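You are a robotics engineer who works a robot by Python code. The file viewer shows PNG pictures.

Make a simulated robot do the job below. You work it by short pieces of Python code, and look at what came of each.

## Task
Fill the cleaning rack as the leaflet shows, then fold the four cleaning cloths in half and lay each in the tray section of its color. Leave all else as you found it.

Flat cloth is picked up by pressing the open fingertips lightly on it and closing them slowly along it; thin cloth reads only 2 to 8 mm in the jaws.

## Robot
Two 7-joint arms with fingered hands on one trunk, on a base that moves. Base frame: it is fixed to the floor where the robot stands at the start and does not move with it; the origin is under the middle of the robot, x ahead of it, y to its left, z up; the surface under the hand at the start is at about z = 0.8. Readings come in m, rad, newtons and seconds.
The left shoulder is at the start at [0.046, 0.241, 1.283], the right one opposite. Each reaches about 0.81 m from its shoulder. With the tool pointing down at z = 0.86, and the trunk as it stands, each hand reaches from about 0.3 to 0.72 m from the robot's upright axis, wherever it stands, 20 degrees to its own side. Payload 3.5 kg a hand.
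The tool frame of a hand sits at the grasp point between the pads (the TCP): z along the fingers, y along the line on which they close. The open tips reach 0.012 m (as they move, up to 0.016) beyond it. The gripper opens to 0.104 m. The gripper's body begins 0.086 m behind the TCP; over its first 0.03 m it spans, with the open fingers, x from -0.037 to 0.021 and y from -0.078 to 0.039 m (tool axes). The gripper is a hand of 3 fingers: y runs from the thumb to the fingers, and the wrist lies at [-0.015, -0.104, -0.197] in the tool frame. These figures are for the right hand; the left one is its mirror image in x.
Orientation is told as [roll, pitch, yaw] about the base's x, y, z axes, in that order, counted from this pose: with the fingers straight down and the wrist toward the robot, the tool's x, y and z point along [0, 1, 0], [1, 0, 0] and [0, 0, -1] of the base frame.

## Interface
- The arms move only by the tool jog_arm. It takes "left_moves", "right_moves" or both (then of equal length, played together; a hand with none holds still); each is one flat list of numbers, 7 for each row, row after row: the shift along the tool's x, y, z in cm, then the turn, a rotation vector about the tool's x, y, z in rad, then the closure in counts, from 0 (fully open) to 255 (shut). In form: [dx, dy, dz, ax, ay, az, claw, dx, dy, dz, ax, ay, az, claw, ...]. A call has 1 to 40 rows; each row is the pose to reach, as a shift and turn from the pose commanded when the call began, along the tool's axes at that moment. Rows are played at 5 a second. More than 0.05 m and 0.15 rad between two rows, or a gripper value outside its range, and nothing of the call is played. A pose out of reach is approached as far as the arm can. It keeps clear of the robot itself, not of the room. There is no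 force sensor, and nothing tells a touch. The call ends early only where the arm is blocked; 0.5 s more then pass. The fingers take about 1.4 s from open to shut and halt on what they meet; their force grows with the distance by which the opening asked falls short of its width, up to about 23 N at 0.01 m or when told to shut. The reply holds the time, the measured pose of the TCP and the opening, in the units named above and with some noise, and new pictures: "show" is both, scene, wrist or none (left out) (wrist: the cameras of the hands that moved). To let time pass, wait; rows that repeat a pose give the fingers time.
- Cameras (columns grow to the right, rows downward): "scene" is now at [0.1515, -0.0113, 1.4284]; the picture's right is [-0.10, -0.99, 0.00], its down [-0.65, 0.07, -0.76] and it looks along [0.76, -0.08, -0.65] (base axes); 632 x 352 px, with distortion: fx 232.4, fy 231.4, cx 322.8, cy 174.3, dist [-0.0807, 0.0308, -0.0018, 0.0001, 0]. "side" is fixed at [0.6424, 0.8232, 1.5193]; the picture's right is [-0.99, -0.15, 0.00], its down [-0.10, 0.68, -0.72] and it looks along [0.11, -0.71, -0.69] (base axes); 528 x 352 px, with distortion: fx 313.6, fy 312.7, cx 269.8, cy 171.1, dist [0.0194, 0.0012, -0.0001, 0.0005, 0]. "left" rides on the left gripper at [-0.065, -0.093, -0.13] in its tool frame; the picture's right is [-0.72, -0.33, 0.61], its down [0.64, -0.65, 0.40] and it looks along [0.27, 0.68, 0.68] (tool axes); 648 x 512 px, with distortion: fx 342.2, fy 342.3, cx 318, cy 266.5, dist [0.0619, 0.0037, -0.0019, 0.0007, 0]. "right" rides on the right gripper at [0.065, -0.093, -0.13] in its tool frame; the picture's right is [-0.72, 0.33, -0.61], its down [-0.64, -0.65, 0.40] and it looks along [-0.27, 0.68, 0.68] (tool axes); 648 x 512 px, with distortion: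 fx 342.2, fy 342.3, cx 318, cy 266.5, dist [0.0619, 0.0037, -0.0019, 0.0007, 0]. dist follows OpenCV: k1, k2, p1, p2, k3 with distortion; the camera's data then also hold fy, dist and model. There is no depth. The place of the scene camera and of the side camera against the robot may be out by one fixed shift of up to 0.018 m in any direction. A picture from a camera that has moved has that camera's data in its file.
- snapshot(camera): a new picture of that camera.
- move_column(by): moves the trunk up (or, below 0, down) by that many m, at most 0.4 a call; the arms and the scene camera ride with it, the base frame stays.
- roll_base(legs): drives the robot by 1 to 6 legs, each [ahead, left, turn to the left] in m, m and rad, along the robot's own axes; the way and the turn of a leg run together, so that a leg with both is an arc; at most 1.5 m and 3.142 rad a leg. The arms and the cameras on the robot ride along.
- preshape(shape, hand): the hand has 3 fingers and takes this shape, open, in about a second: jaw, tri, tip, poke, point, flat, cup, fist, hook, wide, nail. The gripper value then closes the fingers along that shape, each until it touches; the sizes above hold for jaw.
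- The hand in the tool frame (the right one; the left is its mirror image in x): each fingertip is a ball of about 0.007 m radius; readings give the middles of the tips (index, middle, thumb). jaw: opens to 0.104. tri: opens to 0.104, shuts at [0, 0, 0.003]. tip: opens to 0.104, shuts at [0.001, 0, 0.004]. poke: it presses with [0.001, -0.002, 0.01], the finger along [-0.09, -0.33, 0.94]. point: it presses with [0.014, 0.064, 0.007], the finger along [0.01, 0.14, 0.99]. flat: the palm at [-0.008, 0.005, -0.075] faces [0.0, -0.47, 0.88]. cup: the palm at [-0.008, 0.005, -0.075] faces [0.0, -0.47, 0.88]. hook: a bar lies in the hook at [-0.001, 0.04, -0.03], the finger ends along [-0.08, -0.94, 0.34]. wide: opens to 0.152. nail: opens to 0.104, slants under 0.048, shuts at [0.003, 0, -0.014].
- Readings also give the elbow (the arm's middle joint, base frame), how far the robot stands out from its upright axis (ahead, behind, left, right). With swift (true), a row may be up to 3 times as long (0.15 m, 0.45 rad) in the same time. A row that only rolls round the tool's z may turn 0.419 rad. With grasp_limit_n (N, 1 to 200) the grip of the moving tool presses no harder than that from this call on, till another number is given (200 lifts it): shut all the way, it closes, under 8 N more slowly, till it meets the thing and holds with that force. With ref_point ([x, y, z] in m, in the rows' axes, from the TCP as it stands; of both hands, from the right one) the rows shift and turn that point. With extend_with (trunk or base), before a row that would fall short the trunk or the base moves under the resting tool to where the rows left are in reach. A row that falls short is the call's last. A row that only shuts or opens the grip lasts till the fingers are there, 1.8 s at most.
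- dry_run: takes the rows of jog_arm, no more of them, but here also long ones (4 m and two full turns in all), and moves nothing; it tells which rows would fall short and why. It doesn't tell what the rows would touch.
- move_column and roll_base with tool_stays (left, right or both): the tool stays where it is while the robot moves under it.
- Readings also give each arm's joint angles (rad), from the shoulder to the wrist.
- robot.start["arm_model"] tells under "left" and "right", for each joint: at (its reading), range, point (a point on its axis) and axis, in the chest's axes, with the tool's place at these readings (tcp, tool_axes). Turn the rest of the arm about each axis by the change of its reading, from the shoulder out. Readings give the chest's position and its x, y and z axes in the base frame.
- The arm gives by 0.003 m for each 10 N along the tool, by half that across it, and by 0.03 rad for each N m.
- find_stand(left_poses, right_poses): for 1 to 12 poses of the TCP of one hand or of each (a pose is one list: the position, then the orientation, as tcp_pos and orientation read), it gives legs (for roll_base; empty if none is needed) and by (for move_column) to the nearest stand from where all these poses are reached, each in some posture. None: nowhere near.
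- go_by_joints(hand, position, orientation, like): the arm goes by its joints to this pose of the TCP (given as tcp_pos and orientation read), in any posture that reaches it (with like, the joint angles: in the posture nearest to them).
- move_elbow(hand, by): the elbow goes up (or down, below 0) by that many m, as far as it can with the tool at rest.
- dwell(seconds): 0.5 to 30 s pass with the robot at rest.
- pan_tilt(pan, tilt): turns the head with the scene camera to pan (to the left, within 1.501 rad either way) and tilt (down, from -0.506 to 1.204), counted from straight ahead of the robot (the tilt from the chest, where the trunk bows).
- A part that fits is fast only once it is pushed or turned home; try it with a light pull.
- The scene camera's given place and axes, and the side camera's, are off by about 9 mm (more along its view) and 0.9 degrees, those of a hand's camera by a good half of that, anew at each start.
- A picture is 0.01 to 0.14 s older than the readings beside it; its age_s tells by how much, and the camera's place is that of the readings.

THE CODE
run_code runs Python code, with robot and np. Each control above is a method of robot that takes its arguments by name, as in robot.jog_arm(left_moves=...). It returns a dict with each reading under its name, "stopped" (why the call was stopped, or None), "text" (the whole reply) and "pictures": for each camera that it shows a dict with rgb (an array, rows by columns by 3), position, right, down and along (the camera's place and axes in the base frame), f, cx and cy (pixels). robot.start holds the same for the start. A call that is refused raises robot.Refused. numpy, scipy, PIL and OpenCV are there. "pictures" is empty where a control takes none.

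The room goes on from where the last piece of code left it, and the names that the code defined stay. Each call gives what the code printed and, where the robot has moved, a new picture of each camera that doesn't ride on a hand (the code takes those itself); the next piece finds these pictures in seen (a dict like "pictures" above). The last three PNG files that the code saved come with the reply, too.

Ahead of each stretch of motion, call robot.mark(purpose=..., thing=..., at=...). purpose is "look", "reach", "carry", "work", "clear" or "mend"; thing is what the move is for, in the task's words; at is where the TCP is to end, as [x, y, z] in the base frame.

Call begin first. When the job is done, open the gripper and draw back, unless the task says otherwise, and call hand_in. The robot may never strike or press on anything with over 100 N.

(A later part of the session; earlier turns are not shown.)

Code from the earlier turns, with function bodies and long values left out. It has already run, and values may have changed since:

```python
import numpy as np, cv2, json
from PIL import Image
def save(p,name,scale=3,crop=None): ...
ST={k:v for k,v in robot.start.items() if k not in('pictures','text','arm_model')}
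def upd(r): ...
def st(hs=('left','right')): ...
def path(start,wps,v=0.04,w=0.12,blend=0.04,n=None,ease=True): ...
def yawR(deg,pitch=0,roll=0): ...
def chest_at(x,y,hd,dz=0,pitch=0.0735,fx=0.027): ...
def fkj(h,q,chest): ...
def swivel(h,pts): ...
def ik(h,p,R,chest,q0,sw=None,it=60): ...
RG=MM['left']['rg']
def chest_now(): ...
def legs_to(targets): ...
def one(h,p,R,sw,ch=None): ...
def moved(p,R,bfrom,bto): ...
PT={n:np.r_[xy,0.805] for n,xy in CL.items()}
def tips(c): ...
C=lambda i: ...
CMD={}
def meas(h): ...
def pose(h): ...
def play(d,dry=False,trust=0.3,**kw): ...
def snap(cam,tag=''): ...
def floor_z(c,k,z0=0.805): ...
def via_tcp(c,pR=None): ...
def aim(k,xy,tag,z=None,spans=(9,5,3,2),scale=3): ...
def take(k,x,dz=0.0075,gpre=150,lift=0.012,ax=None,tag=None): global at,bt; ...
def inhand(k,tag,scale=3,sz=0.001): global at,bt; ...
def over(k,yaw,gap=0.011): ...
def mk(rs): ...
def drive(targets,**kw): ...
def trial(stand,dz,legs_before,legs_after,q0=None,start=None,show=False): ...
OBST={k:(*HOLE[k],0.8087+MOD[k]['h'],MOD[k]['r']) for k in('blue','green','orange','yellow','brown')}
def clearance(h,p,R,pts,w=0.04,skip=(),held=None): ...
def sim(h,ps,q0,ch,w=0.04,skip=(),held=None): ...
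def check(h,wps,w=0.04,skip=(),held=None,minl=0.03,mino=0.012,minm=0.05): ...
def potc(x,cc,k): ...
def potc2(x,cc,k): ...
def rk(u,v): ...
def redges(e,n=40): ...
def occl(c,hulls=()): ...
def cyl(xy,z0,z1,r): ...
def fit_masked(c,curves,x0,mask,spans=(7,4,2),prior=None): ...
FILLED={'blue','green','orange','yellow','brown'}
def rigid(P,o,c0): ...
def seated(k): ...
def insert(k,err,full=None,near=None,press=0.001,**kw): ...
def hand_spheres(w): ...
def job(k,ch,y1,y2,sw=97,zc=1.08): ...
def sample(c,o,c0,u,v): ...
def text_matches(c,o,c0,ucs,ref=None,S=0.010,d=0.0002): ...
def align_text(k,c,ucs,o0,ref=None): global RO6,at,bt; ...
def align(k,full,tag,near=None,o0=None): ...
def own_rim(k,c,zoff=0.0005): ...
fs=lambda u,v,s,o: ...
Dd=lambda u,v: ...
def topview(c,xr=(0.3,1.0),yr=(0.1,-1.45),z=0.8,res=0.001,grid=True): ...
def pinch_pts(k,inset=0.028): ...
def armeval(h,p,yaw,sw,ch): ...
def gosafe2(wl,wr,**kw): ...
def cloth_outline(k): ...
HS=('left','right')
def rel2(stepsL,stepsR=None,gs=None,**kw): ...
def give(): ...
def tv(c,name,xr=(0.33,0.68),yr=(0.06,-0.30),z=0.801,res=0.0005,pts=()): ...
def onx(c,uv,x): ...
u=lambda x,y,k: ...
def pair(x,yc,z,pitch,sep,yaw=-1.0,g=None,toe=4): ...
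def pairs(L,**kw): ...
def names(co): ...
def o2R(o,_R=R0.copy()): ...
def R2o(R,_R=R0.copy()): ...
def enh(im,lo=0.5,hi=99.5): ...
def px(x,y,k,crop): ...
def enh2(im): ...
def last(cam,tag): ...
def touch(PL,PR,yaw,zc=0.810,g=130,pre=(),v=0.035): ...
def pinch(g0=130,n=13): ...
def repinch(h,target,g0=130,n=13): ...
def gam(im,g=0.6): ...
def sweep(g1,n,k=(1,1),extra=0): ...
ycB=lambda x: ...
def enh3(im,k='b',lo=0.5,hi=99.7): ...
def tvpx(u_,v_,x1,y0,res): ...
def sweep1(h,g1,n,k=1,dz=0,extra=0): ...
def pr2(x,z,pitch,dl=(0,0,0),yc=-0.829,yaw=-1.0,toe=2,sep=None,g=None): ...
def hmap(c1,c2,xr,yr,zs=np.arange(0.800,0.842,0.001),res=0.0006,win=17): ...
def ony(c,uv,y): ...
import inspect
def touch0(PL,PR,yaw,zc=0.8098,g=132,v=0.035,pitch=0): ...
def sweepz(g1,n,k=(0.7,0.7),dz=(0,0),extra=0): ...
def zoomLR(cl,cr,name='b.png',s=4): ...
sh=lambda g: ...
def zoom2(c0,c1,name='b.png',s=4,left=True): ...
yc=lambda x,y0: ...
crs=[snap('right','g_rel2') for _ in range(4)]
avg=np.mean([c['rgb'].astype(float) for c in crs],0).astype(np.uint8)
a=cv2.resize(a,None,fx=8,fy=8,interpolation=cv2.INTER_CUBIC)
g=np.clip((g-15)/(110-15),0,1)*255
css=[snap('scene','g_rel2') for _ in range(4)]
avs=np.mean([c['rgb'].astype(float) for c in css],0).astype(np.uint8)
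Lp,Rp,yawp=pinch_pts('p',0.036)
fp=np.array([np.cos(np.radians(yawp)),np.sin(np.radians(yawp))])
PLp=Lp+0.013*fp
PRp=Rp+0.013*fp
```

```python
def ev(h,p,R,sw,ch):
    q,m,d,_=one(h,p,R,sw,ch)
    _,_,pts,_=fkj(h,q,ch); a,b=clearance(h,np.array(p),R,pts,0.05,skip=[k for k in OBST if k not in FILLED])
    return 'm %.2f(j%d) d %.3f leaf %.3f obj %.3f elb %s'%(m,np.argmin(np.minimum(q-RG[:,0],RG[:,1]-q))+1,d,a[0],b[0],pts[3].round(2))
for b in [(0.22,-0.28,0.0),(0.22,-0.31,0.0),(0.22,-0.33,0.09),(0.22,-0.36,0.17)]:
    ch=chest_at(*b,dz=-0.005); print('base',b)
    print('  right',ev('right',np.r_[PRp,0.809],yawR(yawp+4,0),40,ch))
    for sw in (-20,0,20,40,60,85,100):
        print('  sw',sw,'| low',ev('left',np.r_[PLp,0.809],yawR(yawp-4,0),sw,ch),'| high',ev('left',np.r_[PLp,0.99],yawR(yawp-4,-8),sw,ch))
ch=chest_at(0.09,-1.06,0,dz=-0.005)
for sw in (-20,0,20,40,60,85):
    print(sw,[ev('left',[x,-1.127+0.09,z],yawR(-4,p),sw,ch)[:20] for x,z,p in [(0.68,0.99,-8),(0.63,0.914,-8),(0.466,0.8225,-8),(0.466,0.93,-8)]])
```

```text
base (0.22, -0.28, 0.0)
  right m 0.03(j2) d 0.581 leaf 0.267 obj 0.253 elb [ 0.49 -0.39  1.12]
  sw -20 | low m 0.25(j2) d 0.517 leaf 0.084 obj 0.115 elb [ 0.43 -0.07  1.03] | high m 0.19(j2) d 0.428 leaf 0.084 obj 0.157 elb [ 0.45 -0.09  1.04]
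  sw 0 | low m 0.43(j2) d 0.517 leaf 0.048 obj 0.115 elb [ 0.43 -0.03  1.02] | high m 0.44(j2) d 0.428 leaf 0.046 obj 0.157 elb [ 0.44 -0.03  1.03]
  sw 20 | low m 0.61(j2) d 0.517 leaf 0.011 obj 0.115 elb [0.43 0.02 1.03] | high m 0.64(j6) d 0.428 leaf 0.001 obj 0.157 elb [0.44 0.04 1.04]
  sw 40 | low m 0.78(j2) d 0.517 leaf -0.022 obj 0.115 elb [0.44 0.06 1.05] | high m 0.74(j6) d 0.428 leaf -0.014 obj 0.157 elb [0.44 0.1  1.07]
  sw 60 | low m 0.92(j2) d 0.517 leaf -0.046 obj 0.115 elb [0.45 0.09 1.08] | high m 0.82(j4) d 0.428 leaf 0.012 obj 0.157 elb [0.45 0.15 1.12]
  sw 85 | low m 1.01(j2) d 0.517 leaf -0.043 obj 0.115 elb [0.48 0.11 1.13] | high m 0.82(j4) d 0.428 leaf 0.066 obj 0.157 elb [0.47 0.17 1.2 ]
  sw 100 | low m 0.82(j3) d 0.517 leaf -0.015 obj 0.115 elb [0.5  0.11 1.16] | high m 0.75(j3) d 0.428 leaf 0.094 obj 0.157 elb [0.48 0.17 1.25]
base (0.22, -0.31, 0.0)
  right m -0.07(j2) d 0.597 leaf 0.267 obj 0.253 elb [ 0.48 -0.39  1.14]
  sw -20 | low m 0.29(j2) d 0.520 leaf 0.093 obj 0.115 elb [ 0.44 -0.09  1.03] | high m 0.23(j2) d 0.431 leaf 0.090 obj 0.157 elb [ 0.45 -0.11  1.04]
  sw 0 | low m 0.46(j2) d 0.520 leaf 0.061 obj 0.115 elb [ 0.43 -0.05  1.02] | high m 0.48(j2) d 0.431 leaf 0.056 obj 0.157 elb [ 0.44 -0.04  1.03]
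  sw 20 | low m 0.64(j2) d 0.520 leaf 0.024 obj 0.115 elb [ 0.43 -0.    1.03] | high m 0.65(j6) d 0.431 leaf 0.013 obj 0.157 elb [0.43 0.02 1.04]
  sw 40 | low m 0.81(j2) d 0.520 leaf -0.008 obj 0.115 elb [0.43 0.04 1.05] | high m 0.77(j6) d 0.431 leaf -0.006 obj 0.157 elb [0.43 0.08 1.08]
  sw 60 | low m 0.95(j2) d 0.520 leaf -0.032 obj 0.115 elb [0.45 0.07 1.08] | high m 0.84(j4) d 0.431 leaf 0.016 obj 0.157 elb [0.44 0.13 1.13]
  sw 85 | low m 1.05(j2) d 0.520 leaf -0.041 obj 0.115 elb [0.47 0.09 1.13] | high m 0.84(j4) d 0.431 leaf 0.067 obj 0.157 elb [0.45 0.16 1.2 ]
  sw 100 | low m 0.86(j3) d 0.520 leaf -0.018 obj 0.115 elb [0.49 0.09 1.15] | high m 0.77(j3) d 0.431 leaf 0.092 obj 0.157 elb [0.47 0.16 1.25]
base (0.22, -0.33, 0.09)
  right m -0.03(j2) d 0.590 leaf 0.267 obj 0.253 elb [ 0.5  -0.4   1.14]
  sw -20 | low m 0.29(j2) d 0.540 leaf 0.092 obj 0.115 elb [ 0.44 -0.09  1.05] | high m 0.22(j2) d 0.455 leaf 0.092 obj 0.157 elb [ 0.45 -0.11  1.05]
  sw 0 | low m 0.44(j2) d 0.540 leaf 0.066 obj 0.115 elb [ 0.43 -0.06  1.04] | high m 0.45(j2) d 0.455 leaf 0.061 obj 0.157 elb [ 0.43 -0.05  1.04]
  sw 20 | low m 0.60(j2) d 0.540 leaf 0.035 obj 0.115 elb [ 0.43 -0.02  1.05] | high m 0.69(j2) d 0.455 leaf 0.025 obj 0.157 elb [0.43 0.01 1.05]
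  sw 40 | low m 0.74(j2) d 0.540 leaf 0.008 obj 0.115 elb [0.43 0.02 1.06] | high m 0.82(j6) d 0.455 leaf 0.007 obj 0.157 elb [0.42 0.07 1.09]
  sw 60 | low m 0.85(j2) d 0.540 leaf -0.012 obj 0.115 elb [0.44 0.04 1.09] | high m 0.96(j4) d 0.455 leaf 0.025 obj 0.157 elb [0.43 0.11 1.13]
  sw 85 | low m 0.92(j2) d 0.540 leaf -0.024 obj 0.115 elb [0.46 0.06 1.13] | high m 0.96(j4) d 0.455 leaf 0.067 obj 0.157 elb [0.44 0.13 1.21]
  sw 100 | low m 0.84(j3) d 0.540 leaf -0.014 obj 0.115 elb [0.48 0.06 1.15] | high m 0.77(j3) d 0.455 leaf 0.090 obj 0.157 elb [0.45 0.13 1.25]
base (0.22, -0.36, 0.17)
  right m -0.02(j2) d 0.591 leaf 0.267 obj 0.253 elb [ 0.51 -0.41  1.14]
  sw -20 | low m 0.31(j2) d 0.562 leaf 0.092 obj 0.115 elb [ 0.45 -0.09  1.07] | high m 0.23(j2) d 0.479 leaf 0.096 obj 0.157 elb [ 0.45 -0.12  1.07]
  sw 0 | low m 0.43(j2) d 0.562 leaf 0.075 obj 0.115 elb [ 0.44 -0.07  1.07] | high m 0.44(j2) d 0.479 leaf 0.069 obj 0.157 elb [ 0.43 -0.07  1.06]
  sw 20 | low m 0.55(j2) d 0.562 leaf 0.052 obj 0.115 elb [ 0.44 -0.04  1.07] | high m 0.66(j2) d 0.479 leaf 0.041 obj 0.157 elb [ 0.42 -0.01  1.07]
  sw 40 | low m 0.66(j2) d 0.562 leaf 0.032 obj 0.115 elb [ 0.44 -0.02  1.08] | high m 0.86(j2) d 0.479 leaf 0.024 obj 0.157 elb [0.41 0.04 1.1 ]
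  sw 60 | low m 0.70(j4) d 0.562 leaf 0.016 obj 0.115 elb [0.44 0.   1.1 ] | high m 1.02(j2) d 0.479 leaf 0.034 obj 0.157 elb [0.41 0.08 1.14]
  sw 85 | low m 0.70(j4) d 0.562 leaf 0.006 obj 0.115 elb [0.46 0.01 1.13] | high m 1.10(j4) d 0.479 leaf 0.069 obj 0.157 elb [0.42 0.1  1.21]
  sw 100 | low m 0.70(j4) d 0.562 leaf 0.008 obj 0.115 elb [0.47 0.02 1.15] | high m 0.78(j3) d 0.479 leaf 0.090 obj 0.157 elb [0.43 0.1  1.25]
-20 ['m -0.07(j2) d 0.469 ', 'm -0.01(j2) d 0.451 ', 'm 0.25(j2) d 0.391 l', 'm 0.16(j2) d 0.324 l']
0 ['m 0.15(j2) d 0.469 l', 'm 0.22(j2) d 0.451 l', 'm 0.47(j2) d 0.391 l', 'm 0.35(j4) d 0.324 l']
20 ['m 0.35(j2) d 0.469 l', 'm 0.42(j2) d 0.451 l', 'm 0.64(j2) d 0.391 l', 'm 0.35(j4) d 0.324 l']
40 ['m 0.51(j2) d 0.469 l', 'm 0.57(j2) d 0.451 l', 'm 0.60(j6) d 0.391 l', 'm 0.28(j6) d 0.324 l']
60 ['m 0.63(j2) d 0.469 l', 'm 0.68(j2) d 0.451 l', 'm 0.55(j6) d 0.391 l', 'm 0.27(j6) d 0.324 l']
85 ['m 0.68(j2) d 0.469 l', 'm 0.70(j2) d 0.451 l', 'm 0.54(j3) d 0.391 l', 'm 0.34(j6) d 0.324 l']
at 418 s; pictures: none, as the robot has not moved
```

```python
print({k:v for k,v in ST.items() if 'out' in k or 'stand' in k})
for h in HS:
    _,_,pts,_=fkj(h,np.array(ST[h+'_joint angles']),chest_now()); print(h,'swivel',swivel(h,pts))
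o=lambda R:[float(x) for x in R2o(R)]
fs_=robot.find_stand(left_poses=[[*map(float,PLp),0.809,*o(yawR(yawp-4,0))]],right_poses=[[*map(float,PRp),0.809,*o(yawR(yawp+4,0))]]); print(fs_['text'])
for b in [(0.22,-0.24,0.0),(0.22,-0.26,0.0),(0.22,-0.26,0.09),(0.22,-0.28,0.09),(0.22,-0.28,0.17),(0.22,-0.30,0.17),(0.22,-0.30,0.25),(0.24,-0.28,0.09)]:
  for dz in (-0.005,-0.05):
    ch=chest_at(*b,dz=dz); print('base',b,dz)
    print('   right',[ev('right',np.r_[PRp+fp*0.015,0.809],yawR(yawp+4,0),s,ch)[:20] for s in (45,65)])
    for sw in (-10,):
        print('   sw',sw,'| low',ev('left',np.r_[PLp+fp*0.015,0.809],yawR(yawp-4,0),sw,ch),'| high',ev('left',np.r_[PLp,0.99],yawR(yawp-4,-8),sw,ch))
```

```text
{'stands out': [0.522, 0.24, 0.451, 0.379], 'left hand out of reach, approached as far as the arm can': 'row 1', "left joints allow a turn about the tool's z of": [1.222, -1.571], "right joints allow a turn about the tool's z of": [1.047, -4.189]}
left swivel 72.89388966623991
right swivel 30.140905448819062
legs: [[0.075, 0.6, 0.0]]
by: -0.1
base (0.22, -0.24, 0.0) -0.005
   right ['m 0.19(j2) d 0.574 l', 'm 0.22(j2) d 0.574 l']
   sw -10 | low m 0.30(j2) d 0.529 leaf 0.049 obj 0.113 elb [ 0.44 -0.03  1.03] | high m 0.27(j2) d 0.427 leaf 0.056 obj 0.157 elb [ 0.44 -0.04  1.03]
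base (0.22, -0.24, 0.0) -0.05
   right ['m 0.29(j2) d 0.554 l', 'm 0.33(j2) d 0.554 l']
   sw -10 | low m 0.29(j2) d 0.508 leaf 0.052 obj 0.113 elb [ 0.44 -0.03  0.99] | high m 0.26(j2) d 0.418 leaf 0.056 obj 0.157 elb [ 0.46 -0.04  1.  ]
base (0.22, -0.26, 0.0) -0.005
   right ['m 0.03(j2) d 0.583 l', 'm 0.05(j2) d 0.583 l']
   sw -10 | low m 0.33(j2) d 0.529 leaf 0.057 obj 0.113 elb [ 0.44 -0.04  1.03] | high m 0.29(j2) d 0.427 leaf 0.061 obj 0.157 elb [ 0.44 -0.05  1.03]
base (0.22, -0.26, 0.0) -0.05
   right ['m 0.21(j2) d 0.563 l', 'm 0.25(j2) d 0.563 l']
   sw -10 | low m 0.31(j2) d 0.508 leaf 0.061 obj 0.113 elb [ 0.44 -0.04  0.99] | high m 0.29(j2) d 0.418 leaf 0.061 obj 0.157 elb [ 0.46 -0.05  1.  ]
base (0.22, -0.26, 0.09) -0.005
   right ['m 0.29(j2) d 0.564 l', 'm 0.33(j2) d 0.564 l']
   sw -10 | low m 0.28(j2) d 0.548 leaf 0.053 obj 0.113 elb [ 0.45 -0.03  1.05] | high m 0.24(j2) d 0.448 leaf 0.060 obj 0.157 elb [ 0.43 -0.04  1.04]
base (0.22, -0.26, 0.09) -0.05
   right ['m 0.36(j2) d 0.544 l', 'm 0.42(j2) d 0.544 l']
   sw -10 | low m 0.27(j2) d 0.527 leaf 0.057 obj 0.113 elb [ 0.44 -0.04  1.  ] | high m 0.24(j2) d 0.439 leaf 0.059 obj 0.157 elb [ 0.45 -0.05  1.01]
base (0.22, -0.28, 0.09) -0.005
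   right ['m 0.20(j2) d 0.574 l', 'm 0.23(j2) d 0.574 l']
   sw -10 | low m 0.31(j2) d 0.549 leaf 0.061 obj 0.113 elb [ 0.45 -0.04  1.05] | high m 0.27(j2) d 0.449 leaf 0.065 obj 0.157 elb [ 0.44 -0.06  1.04]
base (0.22, -0.28, 0.09) -0.05
   right ['m 0.29(j2) d 0.554 l', 'm 0.34(j2) d 0.554 l']
   sw -10 | low m 0.29(j2) d 0.528 leaf 0.065 obj 0.113 elb [ 0.44 -0.05  1.  ] | high m 0.26(j2) d 0.440 leaf 0.064 obj 0.157 elb [ 0.45 -0.06  1.01]
base (0.22, -0.28, 0.17) -0.005
   right ['m 0.36(j2) d 0.557 l', 'm 0.40(j2) d 0.557 l']
   sw -10 | low m 0.26(j2) d 0.566 leaf 0.057 obj 0.113 elb [ 0.45 -0.04  1.08] | high m 0.22(j2) d 0.467 leaf 0.065 obj 0.157 elb [ 0.43 -0.05  1.05]
base (0.22, -0.28, 0.17) -0.05
   right ['m 0.42(j2) d 0.537 l', 'm 0.48(j2) d 0.537 l']
   sw -10 | low m 0.25(j2) d 0.545 leaf 0.061 obj 0.113 elb [ 0.44 -0.04  1.02] | high m 0.21(j2) d 0.459 leaf 0.063 obj 0.157 elb [ 0.45 -0.05  1.02]
base (0.22, -0.3, 0.17) -0.005
   right ['m 0.27(j2) d 0.567 l', 'm 0.31(j2) d 0.567 l']
   sw -10 | low m 0.29(j2) d 0.567 leaf 0.064 obj 0.113 elb [ 0.45 -0.05  1.08] | high m 0.25(j2) d 0.469 leaf 0.070 obj 0.157 elb [ 0.43 -0.06  1.06]
base (0.22, -0.3, 0.17) -0.05
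   right ['m 0.35(j2) d 0.547 l', 'm 0.41(j2) d 0.547 l']
   sw -10 | low m 0.27(j2) d 0.547 leaf 0.069 obj 0.113 elb [ 0.44 -0.05  1.02] | high m 0.24(j2) d 0.461 leaf 0.067 obj 0.157 elb [ 0.45 -0.06  1.03]
base (0.22, -0.3, 0.25) -0.005
   right ['m 0.42(j2) d 0.551 l', 'm 0.47(j2) d 0.551 l']
   sw -10 | low m 0.17(j4) d 0.584 leaf 0.056 obj 0.113 elb [ 0.47 -0.03  1.14] | high m 0.20(j2) d 0.488 leaf 0.070 obj 0.157 elb [ 0.42 -0.06  1.07]
base (0.22, -0.3, 0.25) -0.05
   right ['m 0.47(j2) d 0.530 l', 'm 0.54(j2) d 0.530 l']
   sw -10 | low m 0.22(j2) d 0.564 leaf 0.064 obj 0.113 elb [ 0.45 -0.05  1.05] | high m 0.19(j2) d 0.480 leaf 0.067 obj 0.157 elb [ 0.44 -0.06  1.04]
base (0.24, -0.28, 0.09) -0.005
   right ['m 0.28(j2) d 0.559 l', 'm 0.32(j2) d 0.559 l']
   sw -10 | low m 0.30(j2) d 0.531 leaf 0.064 obj 0.113 elb [ 0.44 -0.05  1.03] | high m 0.27(j2) d 0.429 leaf 0.065 obj 0.157 elb [ 0.44 -0.06  1.03]
base (0.24, -0.28, 0.09) -0.05
   right ['m 0.34(j2) d 0.539 l', 'm 0.39(j2) d 0.539 l']
   sw -10 | low m 0.29(j2) d 0.510 leaf 0.068 obj 0.113 elb [ 0.44 -0.05  0.99] | high m 0.26(j2) d 0.420 leaf 0.065 obj 0.157 elb [ 0.46 -0.06  1.  ]
at 418 s; pictures: scene, side
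```

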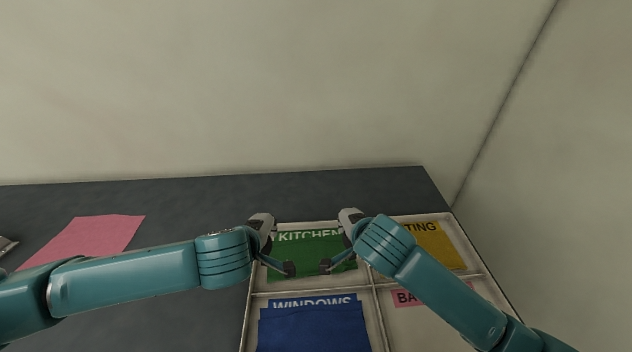

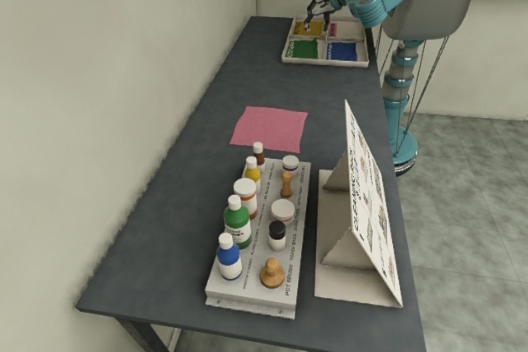

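```python
b0=ST['robot x, y, heading']; bt=(0.222,-0.275,0.14); ch0=chest_now()
cht=moved(ch0[0],ch0[1],b0,bt)
SK=[k for k in OBST if k not in FILLED]
for sw in (10,0,-10,-20):
    p,R=meas('left'); q,e,pts=ik('left',p,R,ch0,ST['left_joint angles'],sw=sw,it=200)
    print('sw',sw,'elbow',pts[3].round(3),'q',q.round(2),'e',round(e,4))
    p1,R1=moved(p,R,b0,bt); _,_,pts1,_=fkj('left',q,cht); print('   after drive',p1.round(3),pts1[3].round(3),clearance('left',p1,R1,pts1,0.05,SK))
    RL_=yawR(yawp-4,0)
    ps=path((p1,R1,120),[(np.r_[PLp,0.87],RL_,132),(np.r_[PLp,0.809],RL_,132)],0.035,0.12,0.025)
    q2,txt,v=sim('left',ps,q,cht,0.05,SK); print('   reach',txt)
    ps=path((np.r_[PLp,0.809],RL_,255),[(np.r_[PLp+0.015*fp,0.809],RL_,255),(np.r_[PLp+0.015*fp,0.96],RL_,255),(np.r_[0.80,-0.10,0.99],yawR(3,-8),255)],0.02,0.12,0.025)
    q3,txt,v=sim('left',ps,q2,cht,0.02,SK); print('   lift',txt)
p,R=meas('right'); p1,R1=moved(p,R,b0,bt); RR_=yawR(yawp+4,0)
ps=path((p1,R1,120),[(np.r_[PRp,0.87],RR_,132),(np.r_[PRp,0.809],RR_,132),(np.r_[PRp+0.015*fp,0.809],RR_,132)],0.035,0.12,0.025)
print('right',p1,sim('right',ps,ST['right_joint angles'],cht,0.05,SK)[1])
```

```text
sw 10 elbow [ 0.325 -0.573  0.984] q [ 0.25  0.08 -0.51  2.07 -0.18 -1.47  0.44] e 0.0
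   after drive [ 0.665 -0.12   0.938] [ 0.311 -0.011  0.984] ((np.float64(0.11691410654971555), 'leaf', 36), (np.float64(0.22473165265566591), 'purple', 0))
   reach leaf 0.010(36) obj 0.115(brown 9) m 0.50 e 0.000 sw 20 d 0.542
   lift leaf 0.006(36) obj 0.114(brown 9) m 0.45 e 0.000 sw 17 d 0.448
sw 0 elbow [ 0.307 -0.609  0.981] q [ 0.18 -0.05 -0.41  2.07 -0.25 -1.44  0.29] e 0.0
   after drive [ 0.665 -0.12   0.938] [ 0.298 -0.05   0.981] ((np.float64(0.14217082455609292), 'leaf', 36), (np.float64(0.22473165265566591), 'purple', 0))
   reach leaf 0.025(36) obj 0.115(brown 9) m 0.37 e 0.000 sw 11 d 0.542
   lift leaf 0.022(36) obj 0.114(brown 9) m 0.35 e 0.000 sw 8 d 0.448
sw -10 elbow [ 0.291 -0.647  0.984] q [ 0.13 -0.18 -0.32  2.07 -0.3  -1.4   0.14] e 0.0001
   after drive [ 0.665 -0.12   0.938] [ 0.289 -0.09   0.984] ((np.float64(0.145520502993124), 'leaf', 10), (np.float64(0.22473165265566591), 'purple', 0))
   reach leaf 0.040(36) obj 0.115(brown 9) m 0.24 e 0.000 sw 3 d 0.542
   lift leaf 0.039(36) obj 0.114(brown 9) m 0.24 e 0.000 sw -1 d 0.448
sw -20 elbow [ 0.28  -0.685  0.994] q [ 0.09 -0.32 -0.23  2.07 -0.35 -1.35 -0.01] e 0.0
   after drive [ 0.665 -0.12   0.938] [ 0.283 -0.129  0.994] ((np.float64(0.145520502993124), 'leaf', 10), (np.float64(0.22473165265566591), 'purple', 0))
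   reach leaf 0.054(36) obj 0.115(brown 9) m 0.10 e 0.000 sw -6 d 0.542
   lift leaf 0.053(36) obj 0.114(brown 9) m 0.13 e 0.000 sw -10 d 0.448
right [ 0.6885 -0.2971  0.9365] leaf 0.251(11) obj 0.254(purple 11) m 0.25 e 0.000 sw 26 d 0.559
at 418 s; pictures: none, as the robot has not moved
```

```python
for bt in [(0.222,-0.275,0.14),(0.222,-0.295,0.16),(0.228,-0.30,0.16),(0.222,-0.31,0.18)]:
  for dz in (0,-0.05):
    ch0d=(ch0[0]+[0,0,dz],ch0[1]); cht=moved(ch0d[0],ch0d[1],b0,bt); print('base',bt,dz)
    RL_=yawR(yawp-4,0); RR_=yawR(yawp+4,0)
    for sw in (0,8):
        hp=np.r_[PLp,0.90]; q=one('left',hp,RL_,sw,cht)[0]
        ps=path((hp,RL_,120),[(np.r_[PLp,0.809],RL_,132),(np.r_[PLp+0.012*fp,0.809],RL_,255)],0.035,0.12,0.0)
        q2,txt,v=sim('left',ps,q,cht,0.05,SK)
        ps=path((np.r_[PLp+0.012*fp,0.809],RL_,255),[(np.r_[PLp+0.012*fp,0.96],RL_,255),(np.r_[0.80,-0.10,0.99],yawR(3,-8),255)],0.02,0.12,0.025)
        q3,txt2,v=sim('left',ps,q2,cht,0.02,SK); print('   sw',sw,txt,'| lift',txt2)
    hp=np.r_[PRp,0.90]; q=one('right',hp,RR_,28,cht)[0]
    ps=path((hp,RR_,120),[(np.r_[PRp,0.809],RR_,132),(np.r_[PRp+0.012*fp,0.809],RR_,255)],0.035,0.12,0.0)
    print('   right',sim('right',ps,q,cht,0.05,SK)[1])
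```

```text
base (0.222, -0.275, 0.14) 0
   sw 0 leaf 0.045(36) obj 0.113(brown 9) m 0.34 e 0.000 sw -0 d 0.552 | lift leaf 0.045(36) obj 0.115(brown 9) m 0.21 e 0.000 sw -4 d 0.448
   sw 8 leaf 0.030(36) obj 0.113(brown 9) m 0.40 e 0.000 sw 8 d 0.552 | lift leaf 0.029(36) obj 0.115(brown 9) m 0.30 e 0.000 sw 4 d 0.448
   right leaf 0.246(11) obj 0.253(purple 11) m 0.27 e 0.000 sw 29 d 0.557
base (0.222, -0.275, 0.14) -0.05
   sw 0 leaf 0.044(36) obj 0.113(brown 9) m 0.34 e 0.000 sw -0 d 0.530 | lift leaf 0.044(36) obj 0.115(brown 9) m 0.21 e 0.000 sw -2 d 0.439
   sw 8 leaf 0.027(35) obj 0.113(brown 9) m 0.41 e 0.000 sw 8 d 0.530 | lift leaf 0.027(35) obj 0.115(brown 9) m 0.30 e 0.000 sw 6 d 0.439
   right leaf 0.246(11) obj 0.253(purple 11) m 0.32 e 0.000 sw 28 d 0.534
base (0.222, -0.295, 0.16) 0
   sw 0 leaf 0.053(36) obj 0.113(brown 9) m 0.35 e 0.000 sw -0 d 0.558 | lift leaf 0.052(36) obj 0.115(brown 9) m 0.22 e 0.000 sw -4 d 0.451
   sw 8 leaf 0.039(36) obj 0.113(brown 9) m 0.40 e 0.000 sw 7 d 0.558 | lift leaf 0.037(36) obj 0.115(brown 9) m 0.31 e 0.000 sw 4 d 0.451
   right leaf 0.246(11) obj 0.253(purple 11) m 0.23 e 0.000 sw 29 d 0.563
base (0.222, -0.295, 0.16) -0.05
   sw 0 leaf 0.051(36) obj 0.113(brown 9) m 0.35 e 0.000 sw -0 d 0.535 | lift leaf 0.051(36) obj 0.115(brown 9) m 0.22 e 0.000 sw -2 d 0.442
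   sw 8 leaf 0.035(36) obj 0.113(brown 9) m 0.42 e 0.000 sw 8 d 0.535 | lift leaf 0.035(36) obj 0.115(brown 9) m 0.32 e 0.000 sw 6 d 0.442
   right leaf 0.246(11) obj 0.253(purple 11) m 0.29 e 0.000 sw 28 d 0.541
base (0.228, -0.3, 0.16) 0
   sw 0 leaf 0.055(36) obj 0.113(brown 9) m 0.36 e 0.000 sw -0 d 0.553 | lift leaf 0.054(36) obj 0.115(brown 9) m 0.22 e 0.000 sw -4 d 0.445
   sw 8 leaf 0.040(36) obj 0.113(brown 9) m 0.41 e 0.000 sw 7 d 0.553 | lift leaf 0.039(36) obj 0.115(brown 9) m 0.32 e 0.000 sw 4 d 0.445
   right leaf 0.246(11) obj 0.253(purple 11) m 0.23 e 0.000 sw 29 d 0.561
base (0.228, -0.3, 0.16) -0.05
   sw 0 leaf 0.053(36) obj 0.113(brown 9) m 0.36 e 0.000 sw -0 d 0.530 | lift leaf 0.053(36) obj 0.115(brown 9) m 0.23 e 0.000 sw -2 d 0.435
   sw 8 leaf 0.036(36) obj 0.113(brown 9) m 0.43 e 0.000 sw 8 d 0.530 | lift leaf 0.036(36) obj 0.115(brown 9) m 0.33 e 0.000 sw 6 d 0.435
   right leaf 0.246(11) obj 0.253(purple 11) m 0.28 e 0.000 sw 28 d 0.539
base (0.222, -0.31, 0.18) 0
   sw 0 leaf 0.058(36) obj 0.113(brown 9) m 0.36 e 0.000 sw -0 d 0.563 | lift leaf 0.058(36) obj 0.115(brown 9) m 0.22 e 0.000 sw -4 d 0.454
   sw 8 leaf 0.045(36) obj 0.113(brown 9) m 0.40 e 0.000 sw 7 d 0.563 | lift leaf 0.044(36) obj 0.115(brown 9) m 0.32 e 0.000 sw 4 d 0.455
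   right leaf 0.246(11) obj 0.253(purple 11) m 0.21 e 0.000 sw 29 d 0.567
base (0.222, -0.31, 0.18) -0.05
   sw 0 leaf 0.057(36) obj 0.113(brown 9) m 0.36 e 0.000 sw -0 d 0.541 | lift leaf 0.056(36) obj 0.115(brown 9) m 0.23 e 0.000 sw -2 d 0.445
   sw 8 leaf 0.041(36) obj 0.113(brown 9) m 0.42 e 0.000 sw 8 d 0.541 | lift leaf 0.040(36) obj 0.115(brown 9) m 0.32 e 0.000 sw 6 d 0.445
   right leaf 0.246(11) obj 0.253(purple 11) m 0.27 e 0.000 sw 29 d 0.544
at 418 s; pictures: none, as the robot has not moved
```

```python
bt=(0.222,-0.29,0.155); b0=ST['robot x, y, heading']
RL_=yawR(yawp-4,-2); RR_=yawR(yawp+4,-2)
robot.mark(purpose='reach',thing='pink cloth',at=[float(PLp[0]),float(PLp[1]),0.92])
hl=moved(np.r_[PLp+[0,-0.004],0.925],RL_,bt,b0); hr=moved(np.r_[PRp+[0,-0.004],0.925],RR_,bt,b0); print(hl[0],hr[0])
gosafe2([(hl[0],hl[1],132)],[(hr[0],hr[1],132)],v=0.04)
r=upd(robot.move_elbow(hand='left',by=-0.16)); print(r['text'][:300]); CMD.pop('left',None)
st()
for h in HS:
    _,_,pts,_=fkj(h,np.array(ST[h+'_joint angles']),chest_now()); print(h,'swivel',swivel(h,pts))
b0=ST['robot x, y, heading']; cht=moved(*chest_now(),b0,bt)
p1,R1=moved(*meas('left'),b0,bt); _,_,pts1,_=fkj('left',np.array(ST['left_joint angles']),cht); print(p1,pts1[3],clearance('left',p1,R1,pts1,0.05,SK))
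```

```text
[ 0.8158 -0.6721  0.925 ] [ 0.7767 -0.8468  0.925 ]
time_s: 422.1
left_tcp_pos: [0.8161, -0.6707, 0.9257]
left_orientation: [-0.004, -0.034, -0.288]
left_grip_width: 0.0503
left_shape: jaw
left_fingertips: [[-0.0059, 0.0321, 0.004], [0.011, 0.0326, 0.004], [0.001, -0.0329, 0.0031]]
left_joint angles: [0.709, 0.079, -0.237, 1.319, 0.257, -1.241, -0.05
left [0.8161, -0.6707, 0.9257] [-0.004, -0.034, -0.288] w 0.0503 elb [0.4483, -0.5661, 1.051] q [0.709, 0.079, -0.237, 1.319, 0.257, -1.241, -0.056]
right [0.7778, -0.8455, 0.926] [0.003, -0.039, -0.153] w 0.05 elb [0.4647, -1.0361, 1.0731] q [0.836, -0.031, -0.826, 1.276, -0.021, -1.417, 0.939]
base [0.1975, -0.82, -0.01] chest [0.2263, -0.8234, 1.2788] [0.997, -0.0099, -0.0763] t 422.1
left swivel 12.225514761963542
right swivel 31.20974073468126
[ 0.8077 -0.0411  0.9257] [ 0.4291 -0.0001  1.0508] ((np.float64(0.028767398171806707), 'leaf', 36), (np.float64(0.15071636162916863), 'brown', 5))
at 422 s; pictures: scene, side
```

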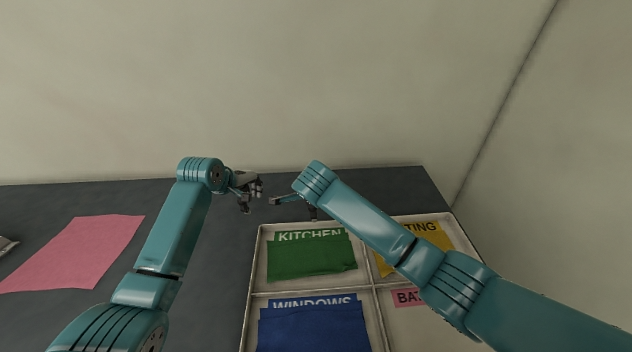

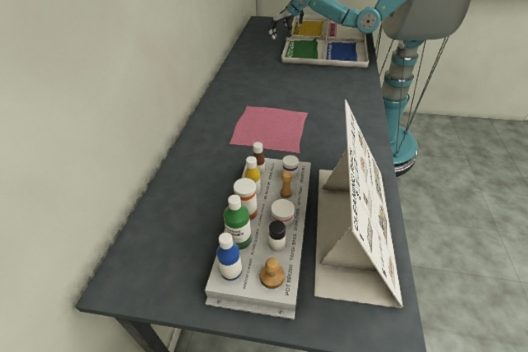

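```python
p,R=meas('left'); q,e,pts=ik('left',p,R,chest_now(),ST['left_joint angles'],sw=-7,it=200); print(q.round(3),e,pts[3])
r=upd(robot.go_by_joints(hand='left',position=[float(x) for x in p],orientation=[float(x) for x in ST['left_orientation']],like=[float(x) for x in q])); print(r['stopped']); CMD.pop('left',None)
st('left')
_,_,pts,_=fkj('left',np.array(ST['left_joint angles']),chest_now()); print('swivel',swivel('left',pts))
b0=ST['robot x, y, heading']; cht=moved(*chest_now(),b0,bt)
p1,R1=moved(*meas('left'),b0,bt); _,_,pts1,_=fkj('left',np.array(ST['left_joint angles']),cht); print(p1,pts1[3],clearance('left',p1,R1,pts1,0.05,SK))
print(legs_to([bt]))
```

```text
[ 0.686 -0.117  0.035  1.323  0.064 -1.276 -0.276] 2.6178494469026154e-06 [ 0.4434 -0.6192  1.048 ]
None
left [0.8164, -0.6711, 0.9252] [-0.004, -0.034, -0.288] w 0.0503 elb [0.4476, -0.5707, 1.0516] q [0.703, 0.056, -0.208, 1.316, 0.234, -1.244, -0.08]
base [0.1975, -0.82, -0.01] chest [0.2263, -0.8235, 1.2788] [0.997, -0.0099, -0.0763] t 422.8
swivel 10.069537221154574
[ 0.808  -0.0415  0.9252] [ 0.429  -0.0064  1.0495] ((np.float64(0.03354811316495576), 'leaf', 36), (np.float64(0.1510030316415618), 'brown', 5))
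[[0.06289831207623565, 0.5274311105136003, 0.165]]
at 423 s; pictures: scene, side
```

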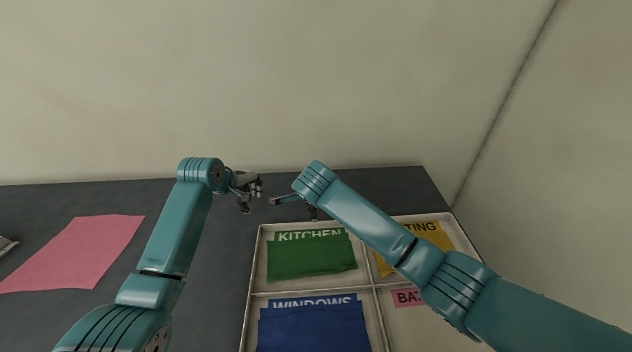

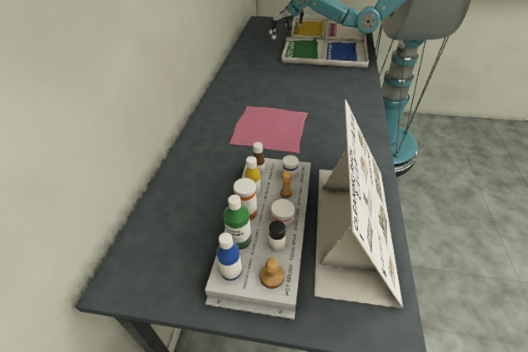

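```python
bt=(0.222,-0.308,0.172)
b0=ST['robot x, y, heading']; cht=moved(*chest_now(),b0,bt)
p1,R1=moved(*meas('left'),b0,bt); _,_,pts1,_=fkj('left',np.array(ST['left_joint angles']),cht); print(p1,pts1[3],clearance('left',p1,R1,pts1,0.05,SK))
robot.mark(purpose='reach',thing='pink cloth',at=[float(p1[0]),float(p1[1]),0.925])
r=drive([bt]); print(r['stopped']); st()
cl=snap('left','p0'); cr=snap('right','p0'); cd=snap('side','p0'); cs=snap('scene','p0')
Image.fromarray(gam(np.hstack([cl['rgb'],cr['rgb']]))).save('a.png')
Pp=[PT['p'+s] for s in ('FL','FR','NL','NR')]
ims=[tv(c,None,xr=(0.63,0.96),yr=(0.04,-0.29),z=0.800,res=0.00052,pts=Pp) for c in (cl,cr,cs)]
Image.fromarray(np.hstack(ims)).save('b.png')
```

```text
[ 0.8037 -0.0495  0.9252] [ 0.4242 -0.0209  1.0495] ((np.float64(0.04714971568061792), 'leaf', 36), (np.float64(0.16011826099446727), 'brown', 5))
None
left [0.8015, -0.0463, 0.9264] [-0.002, -0.034, -0.109] w 0.0503 elb [0.4222, -0.0188, 1.0517] q [0.703, 0.056, -0.208, 1.316, 0.234, -1.244, -0.08]
right [0.7944, -0.2267, 0.925] [0.005, -0.039, 0.028] w 0.05 elb [0.5191, -0.4689, 1.0752] q [0.836, -0.031, -0.826, 1.276, -0.021, -1.417, 0.939]
base [0.2199, -0.3054, 0.174] chest [0.2494, -0.3027, 1.2803] [0.9823, 0.171, -0.076] t 425.9
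at 426 s; pictures: scene, side, a.png, b.png
```

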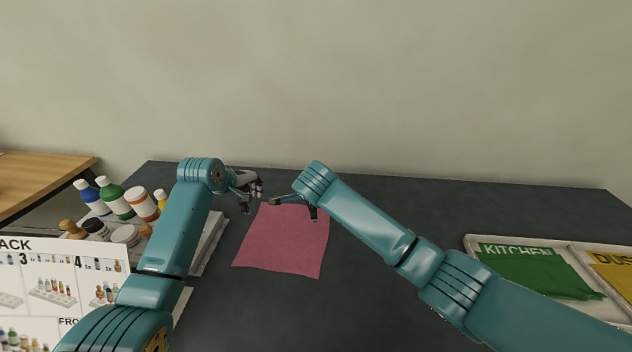

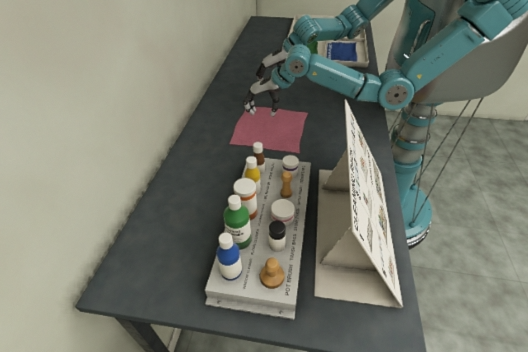

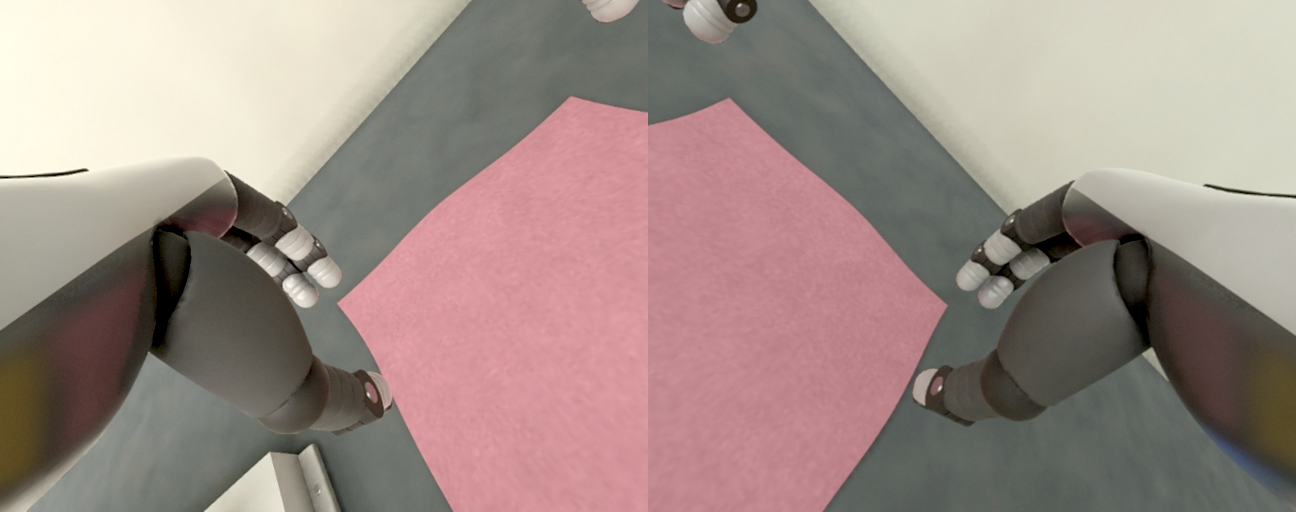

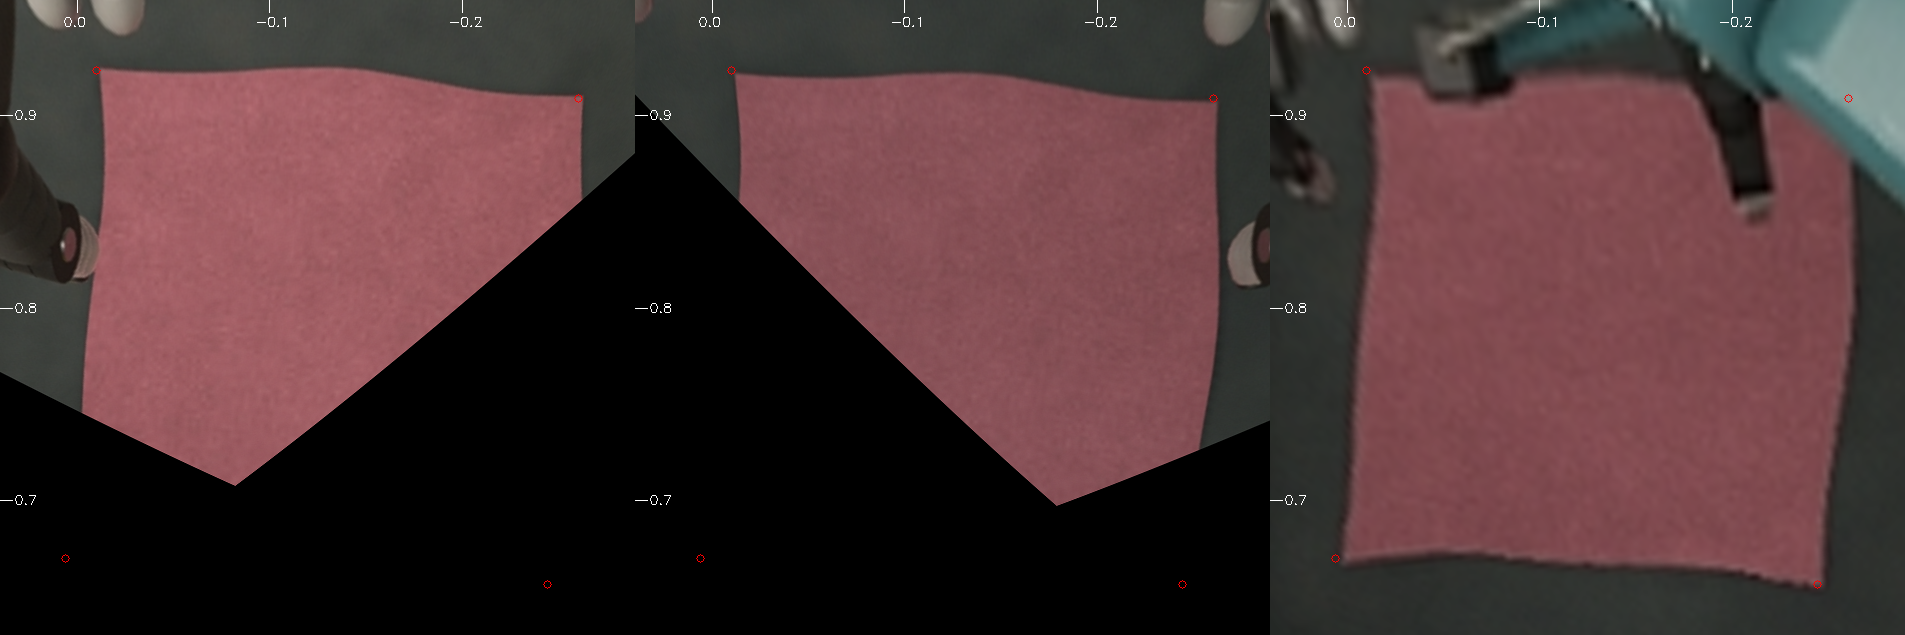

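```python
PLp=np.array([0.8085,-0.0425]); PRp=np.array([0.798,-0.2255])
RL_=yawR(yawp-3,0.3); RR_=yawR(yawp+3,0.3)
check('left',[(np.r_[PLp,0.865],RL_,132),(np.r_[PLp,0.809],RL_,132),(np.r_[PLp+0.01*fp,0.809],RL_,132)],w=0.05,skip=SK)
check('right',[(np.r_[PRp,0.865],RR_,132),(np.r_[PRp,0.809],RR_,132),(np.r_[PRp+0.01*fp,0.809],RR_,132)],w=0.05,skip=SK)
d={h:path((*pose(h),132),[(np.r_[P_,0.865],R_,132),(np.r_[P_,0.808],R_,132),(np.r_[P_+0.014*fp,0.808],R_,132)],0.02,0.12,0.0,n=12) for h,P_,R_ in(('left',PLp,RL_),('right',PRp,RR_))}
t=play(d,dry=True)['text']
if t.startswith('every row'):
    robot.mark(purpose='reach',thing='pink cloth',at=[float(PLp[0]),float(PLp[1]),0.81])
    gosafe2([(np.r_[PLp,0.865],RL_,132),(np.r_[PLp,0.826],RL_,132)],[(np.r_[PRp,0.865],RR_,132),(np.r_[PRp,0.826],RR_,132)],v=0.035,blend=0.025)
    give(); d={}
    for h,P_,R_ in(('left',PLp,RL_),('right',PRp,RR_)):
        pm,Rm=meas(h); CMD[h]=(0.5*(pose(h)[0]+pm),pose(h)[1])
        d[h]=[(np.r_[P_,z],R_,132) for z in(0.818,0.8125,0.8090)]
    play(d,trust=0); give(); st()
    cl=snap('left','p_touch'); cr=snap('right','p_touch')
    Image.fromarray(np.hstack([cl['rgb'],cr['rgb']])).save('b.png'); print(tips(cl),tips(cr))
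```

```text
leaf 0.043(36) obj 0.118(brown 9) m 0.41 e 0.000 sw 10 d 0.562
leaf 0.248(11) obj 0.260(purple 11) m 0.25 e 0.000 sw 31 d 0.563
every row is in reach
left fingertips at the last pose, as now bent (base frame): [[0.854, -0.053, 0.803], [0.855, -0.036, 0.803], [0.79, -0.04, 0.804]]
right fingertips at the last pose, as now bent (base frame): [[0.844, -0.219, 0.805], [0.845, -0.236, 0.805], [0.779, -0.225, 0.806]]
left cmd [ 0.8084 -0.0419  0.8255] meas [ 0.8083 -0.0405  0.8244] give mm [-0.1  1.4 -1.1] ori [-0.002, 0.005, -0.104] w 0.0503 [[-0.0059, 0.0321, 0.004], [0.011, 0.0326, 0.004], [0.001, -0.0329, 0.0031]]
right cmd [ 0.7982 -0.2253  0.8262] meas [ 0.7988 -0.2248  0.8266] give mm [0.6 0.5 0.4] ori [-0.002, 0.007, 0.001] w 0.05 [[0.006, 0.031, 0.0036], [-0.0105, 0.0327, 0.0044], [0.0, -0.0331, 0.0025]]
left cmd [ 0.8085 -0.0425  0.809 ] meas [ 0.8095 -0.0439  0.8131] give mm [ 1.  -1.4  4.1] ori [-0.003, -0.001, -0.105] w 0.05 [[-0.0059, 0.0321, 0.004], [0.011, 0.0326, 0.004], [0.0, -0.0334, 0.0031]]
right cmd [ 0.798  -0.2255  0.809 ] meas [ 0.7974 -0.2246  0.8124] give mm [-0.6  0.9  3.4] ori [-0.002, 0.006, 0.003] w 0.0502 [[0.006, 0.031, 0.0036], [-0.0104, 0.032, 0.0034], [0.0, -0.0331, 0.0025]]
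left [0.8095, -0.0439, 0.8131] [-0.003, -0.001, -0.105] w 0.05 elb [0.432, -0.0046, 1.0631] q [0.77, 0.096, -0.421, 0.84, 0.368, -0.826, -0.049]
right [0.7974, -0.2246, 0.8124] [-0.002, 0.006, 0.003] w 0.0502 elb [0.5348, -0.4541, 1.0915] q [0.963, -0.044, -1.262, 0.817, 0.225, -1.047, 1.255]
base [0.2218, -0.305, 0.173] chest [0.2468, -0.3023, 1.2798] [0.9824, 0.1712, -0.0752] t 429.2
[array([ 0.8408, -0.0531,  0.8091]), array([ 0.8431, -0.0364,  0.8091]), array([ 0.7763, -0.0404,  0.81  ])] [array([ 0.8284, -0.2185,  0.8086]), array([ 0.8294, -0.2349,  0.8088]), array([ 0.7643, -0.2247,  0.8101])]
at 429 s; pictures: scene, side, b.png
```

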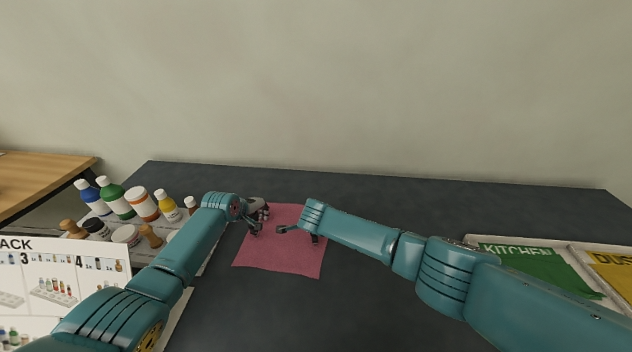

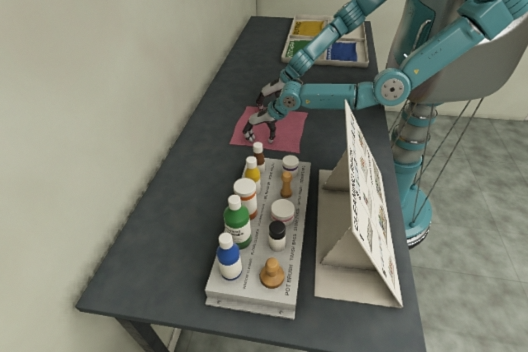

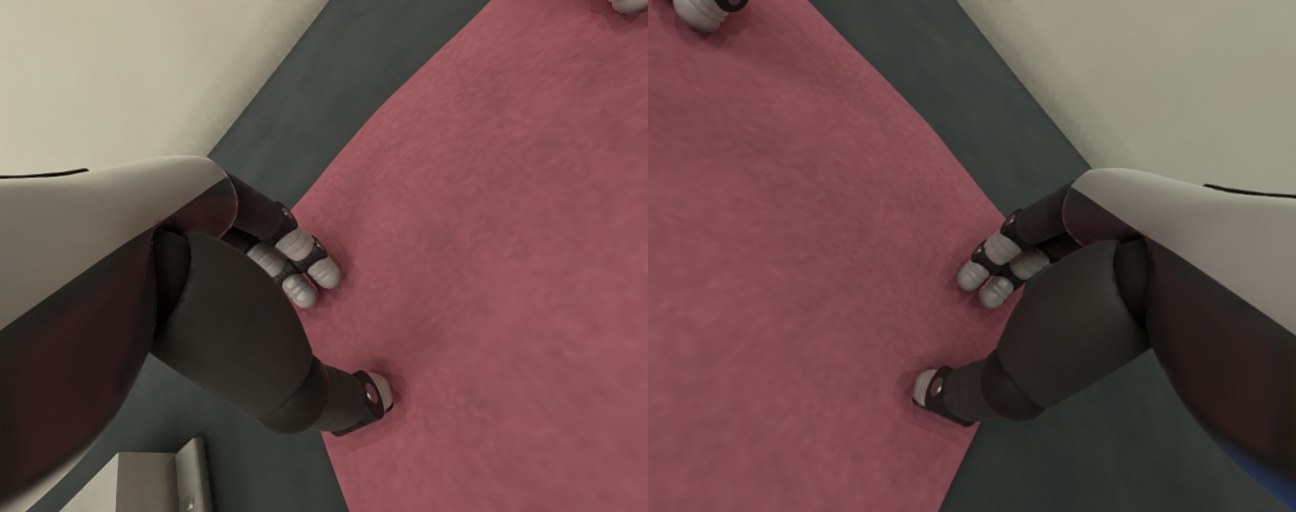

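```python
def leafnow():
    q=np.array(ST['left_joint angles']); p,R,pts,_=fkj('left',q,chest_now()); print('swivel %.0f'%swivel('left',pts),'leaf',round(clearance('left',p,R,pts,0.05,SK)[0][0],3))
leafnow()
robot.mark(purpose='work',thing='pink cloth',at=[0.818,-0.043,0.81])
sweepz(186,6,k=(0.35,0.35)); give(); leafnow()
cl=snap('left','p_c1'); cr=snap('right','p_c1')
Image.fromarray(np.hstack([cl['rgb'],cr['rgb']])).save('a.png'); zoomLR(cl,cr); print(tips(cl),tips(cr))
```

```text
swivel 22 leaf 0.031
left cmd [ 0.8124 -0.0429  0.809 ] meas [ 0.8138 -0.0449  0.8119] give mm [ 1.4 -2.   2.9] ori [-0.003, 0.001, -0.105] w 0.0275 [[-0.006, 0.0214, 0.0028], [0.0111, 0.0208, 0.0035], [0.0002, -0.0172, 0.0018]]
right cmd [ 0.8019 -0.2255  0.809 ] meas [ 0.8018 -0.2248  0.8103] give mm [-0.1  0.7  1.3] ori [-0.002, 0.003, 0.003] w 0.0238 [[0.0062, 0.017, 0.0035], [-0.0106, 0.0177, 0.0031], [0.001, -0.0133, 0.0007]]
swivel 22 leaf 0.031
[array([ 0.8344, -0.0531,  0.8091]), array([ 0.8356, -0.0361,  0.8083]), array([ 0.7967, -0.0429,  0.8101])] [array([ 0.8188, -0.2186,  0.8067]), array([ 0.8195, -0.2354,  0.8072]), array([ 0.7885, -0.2238,  0.8096])]
at 433 s; pictures: scene, side, a.png, b.png
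```

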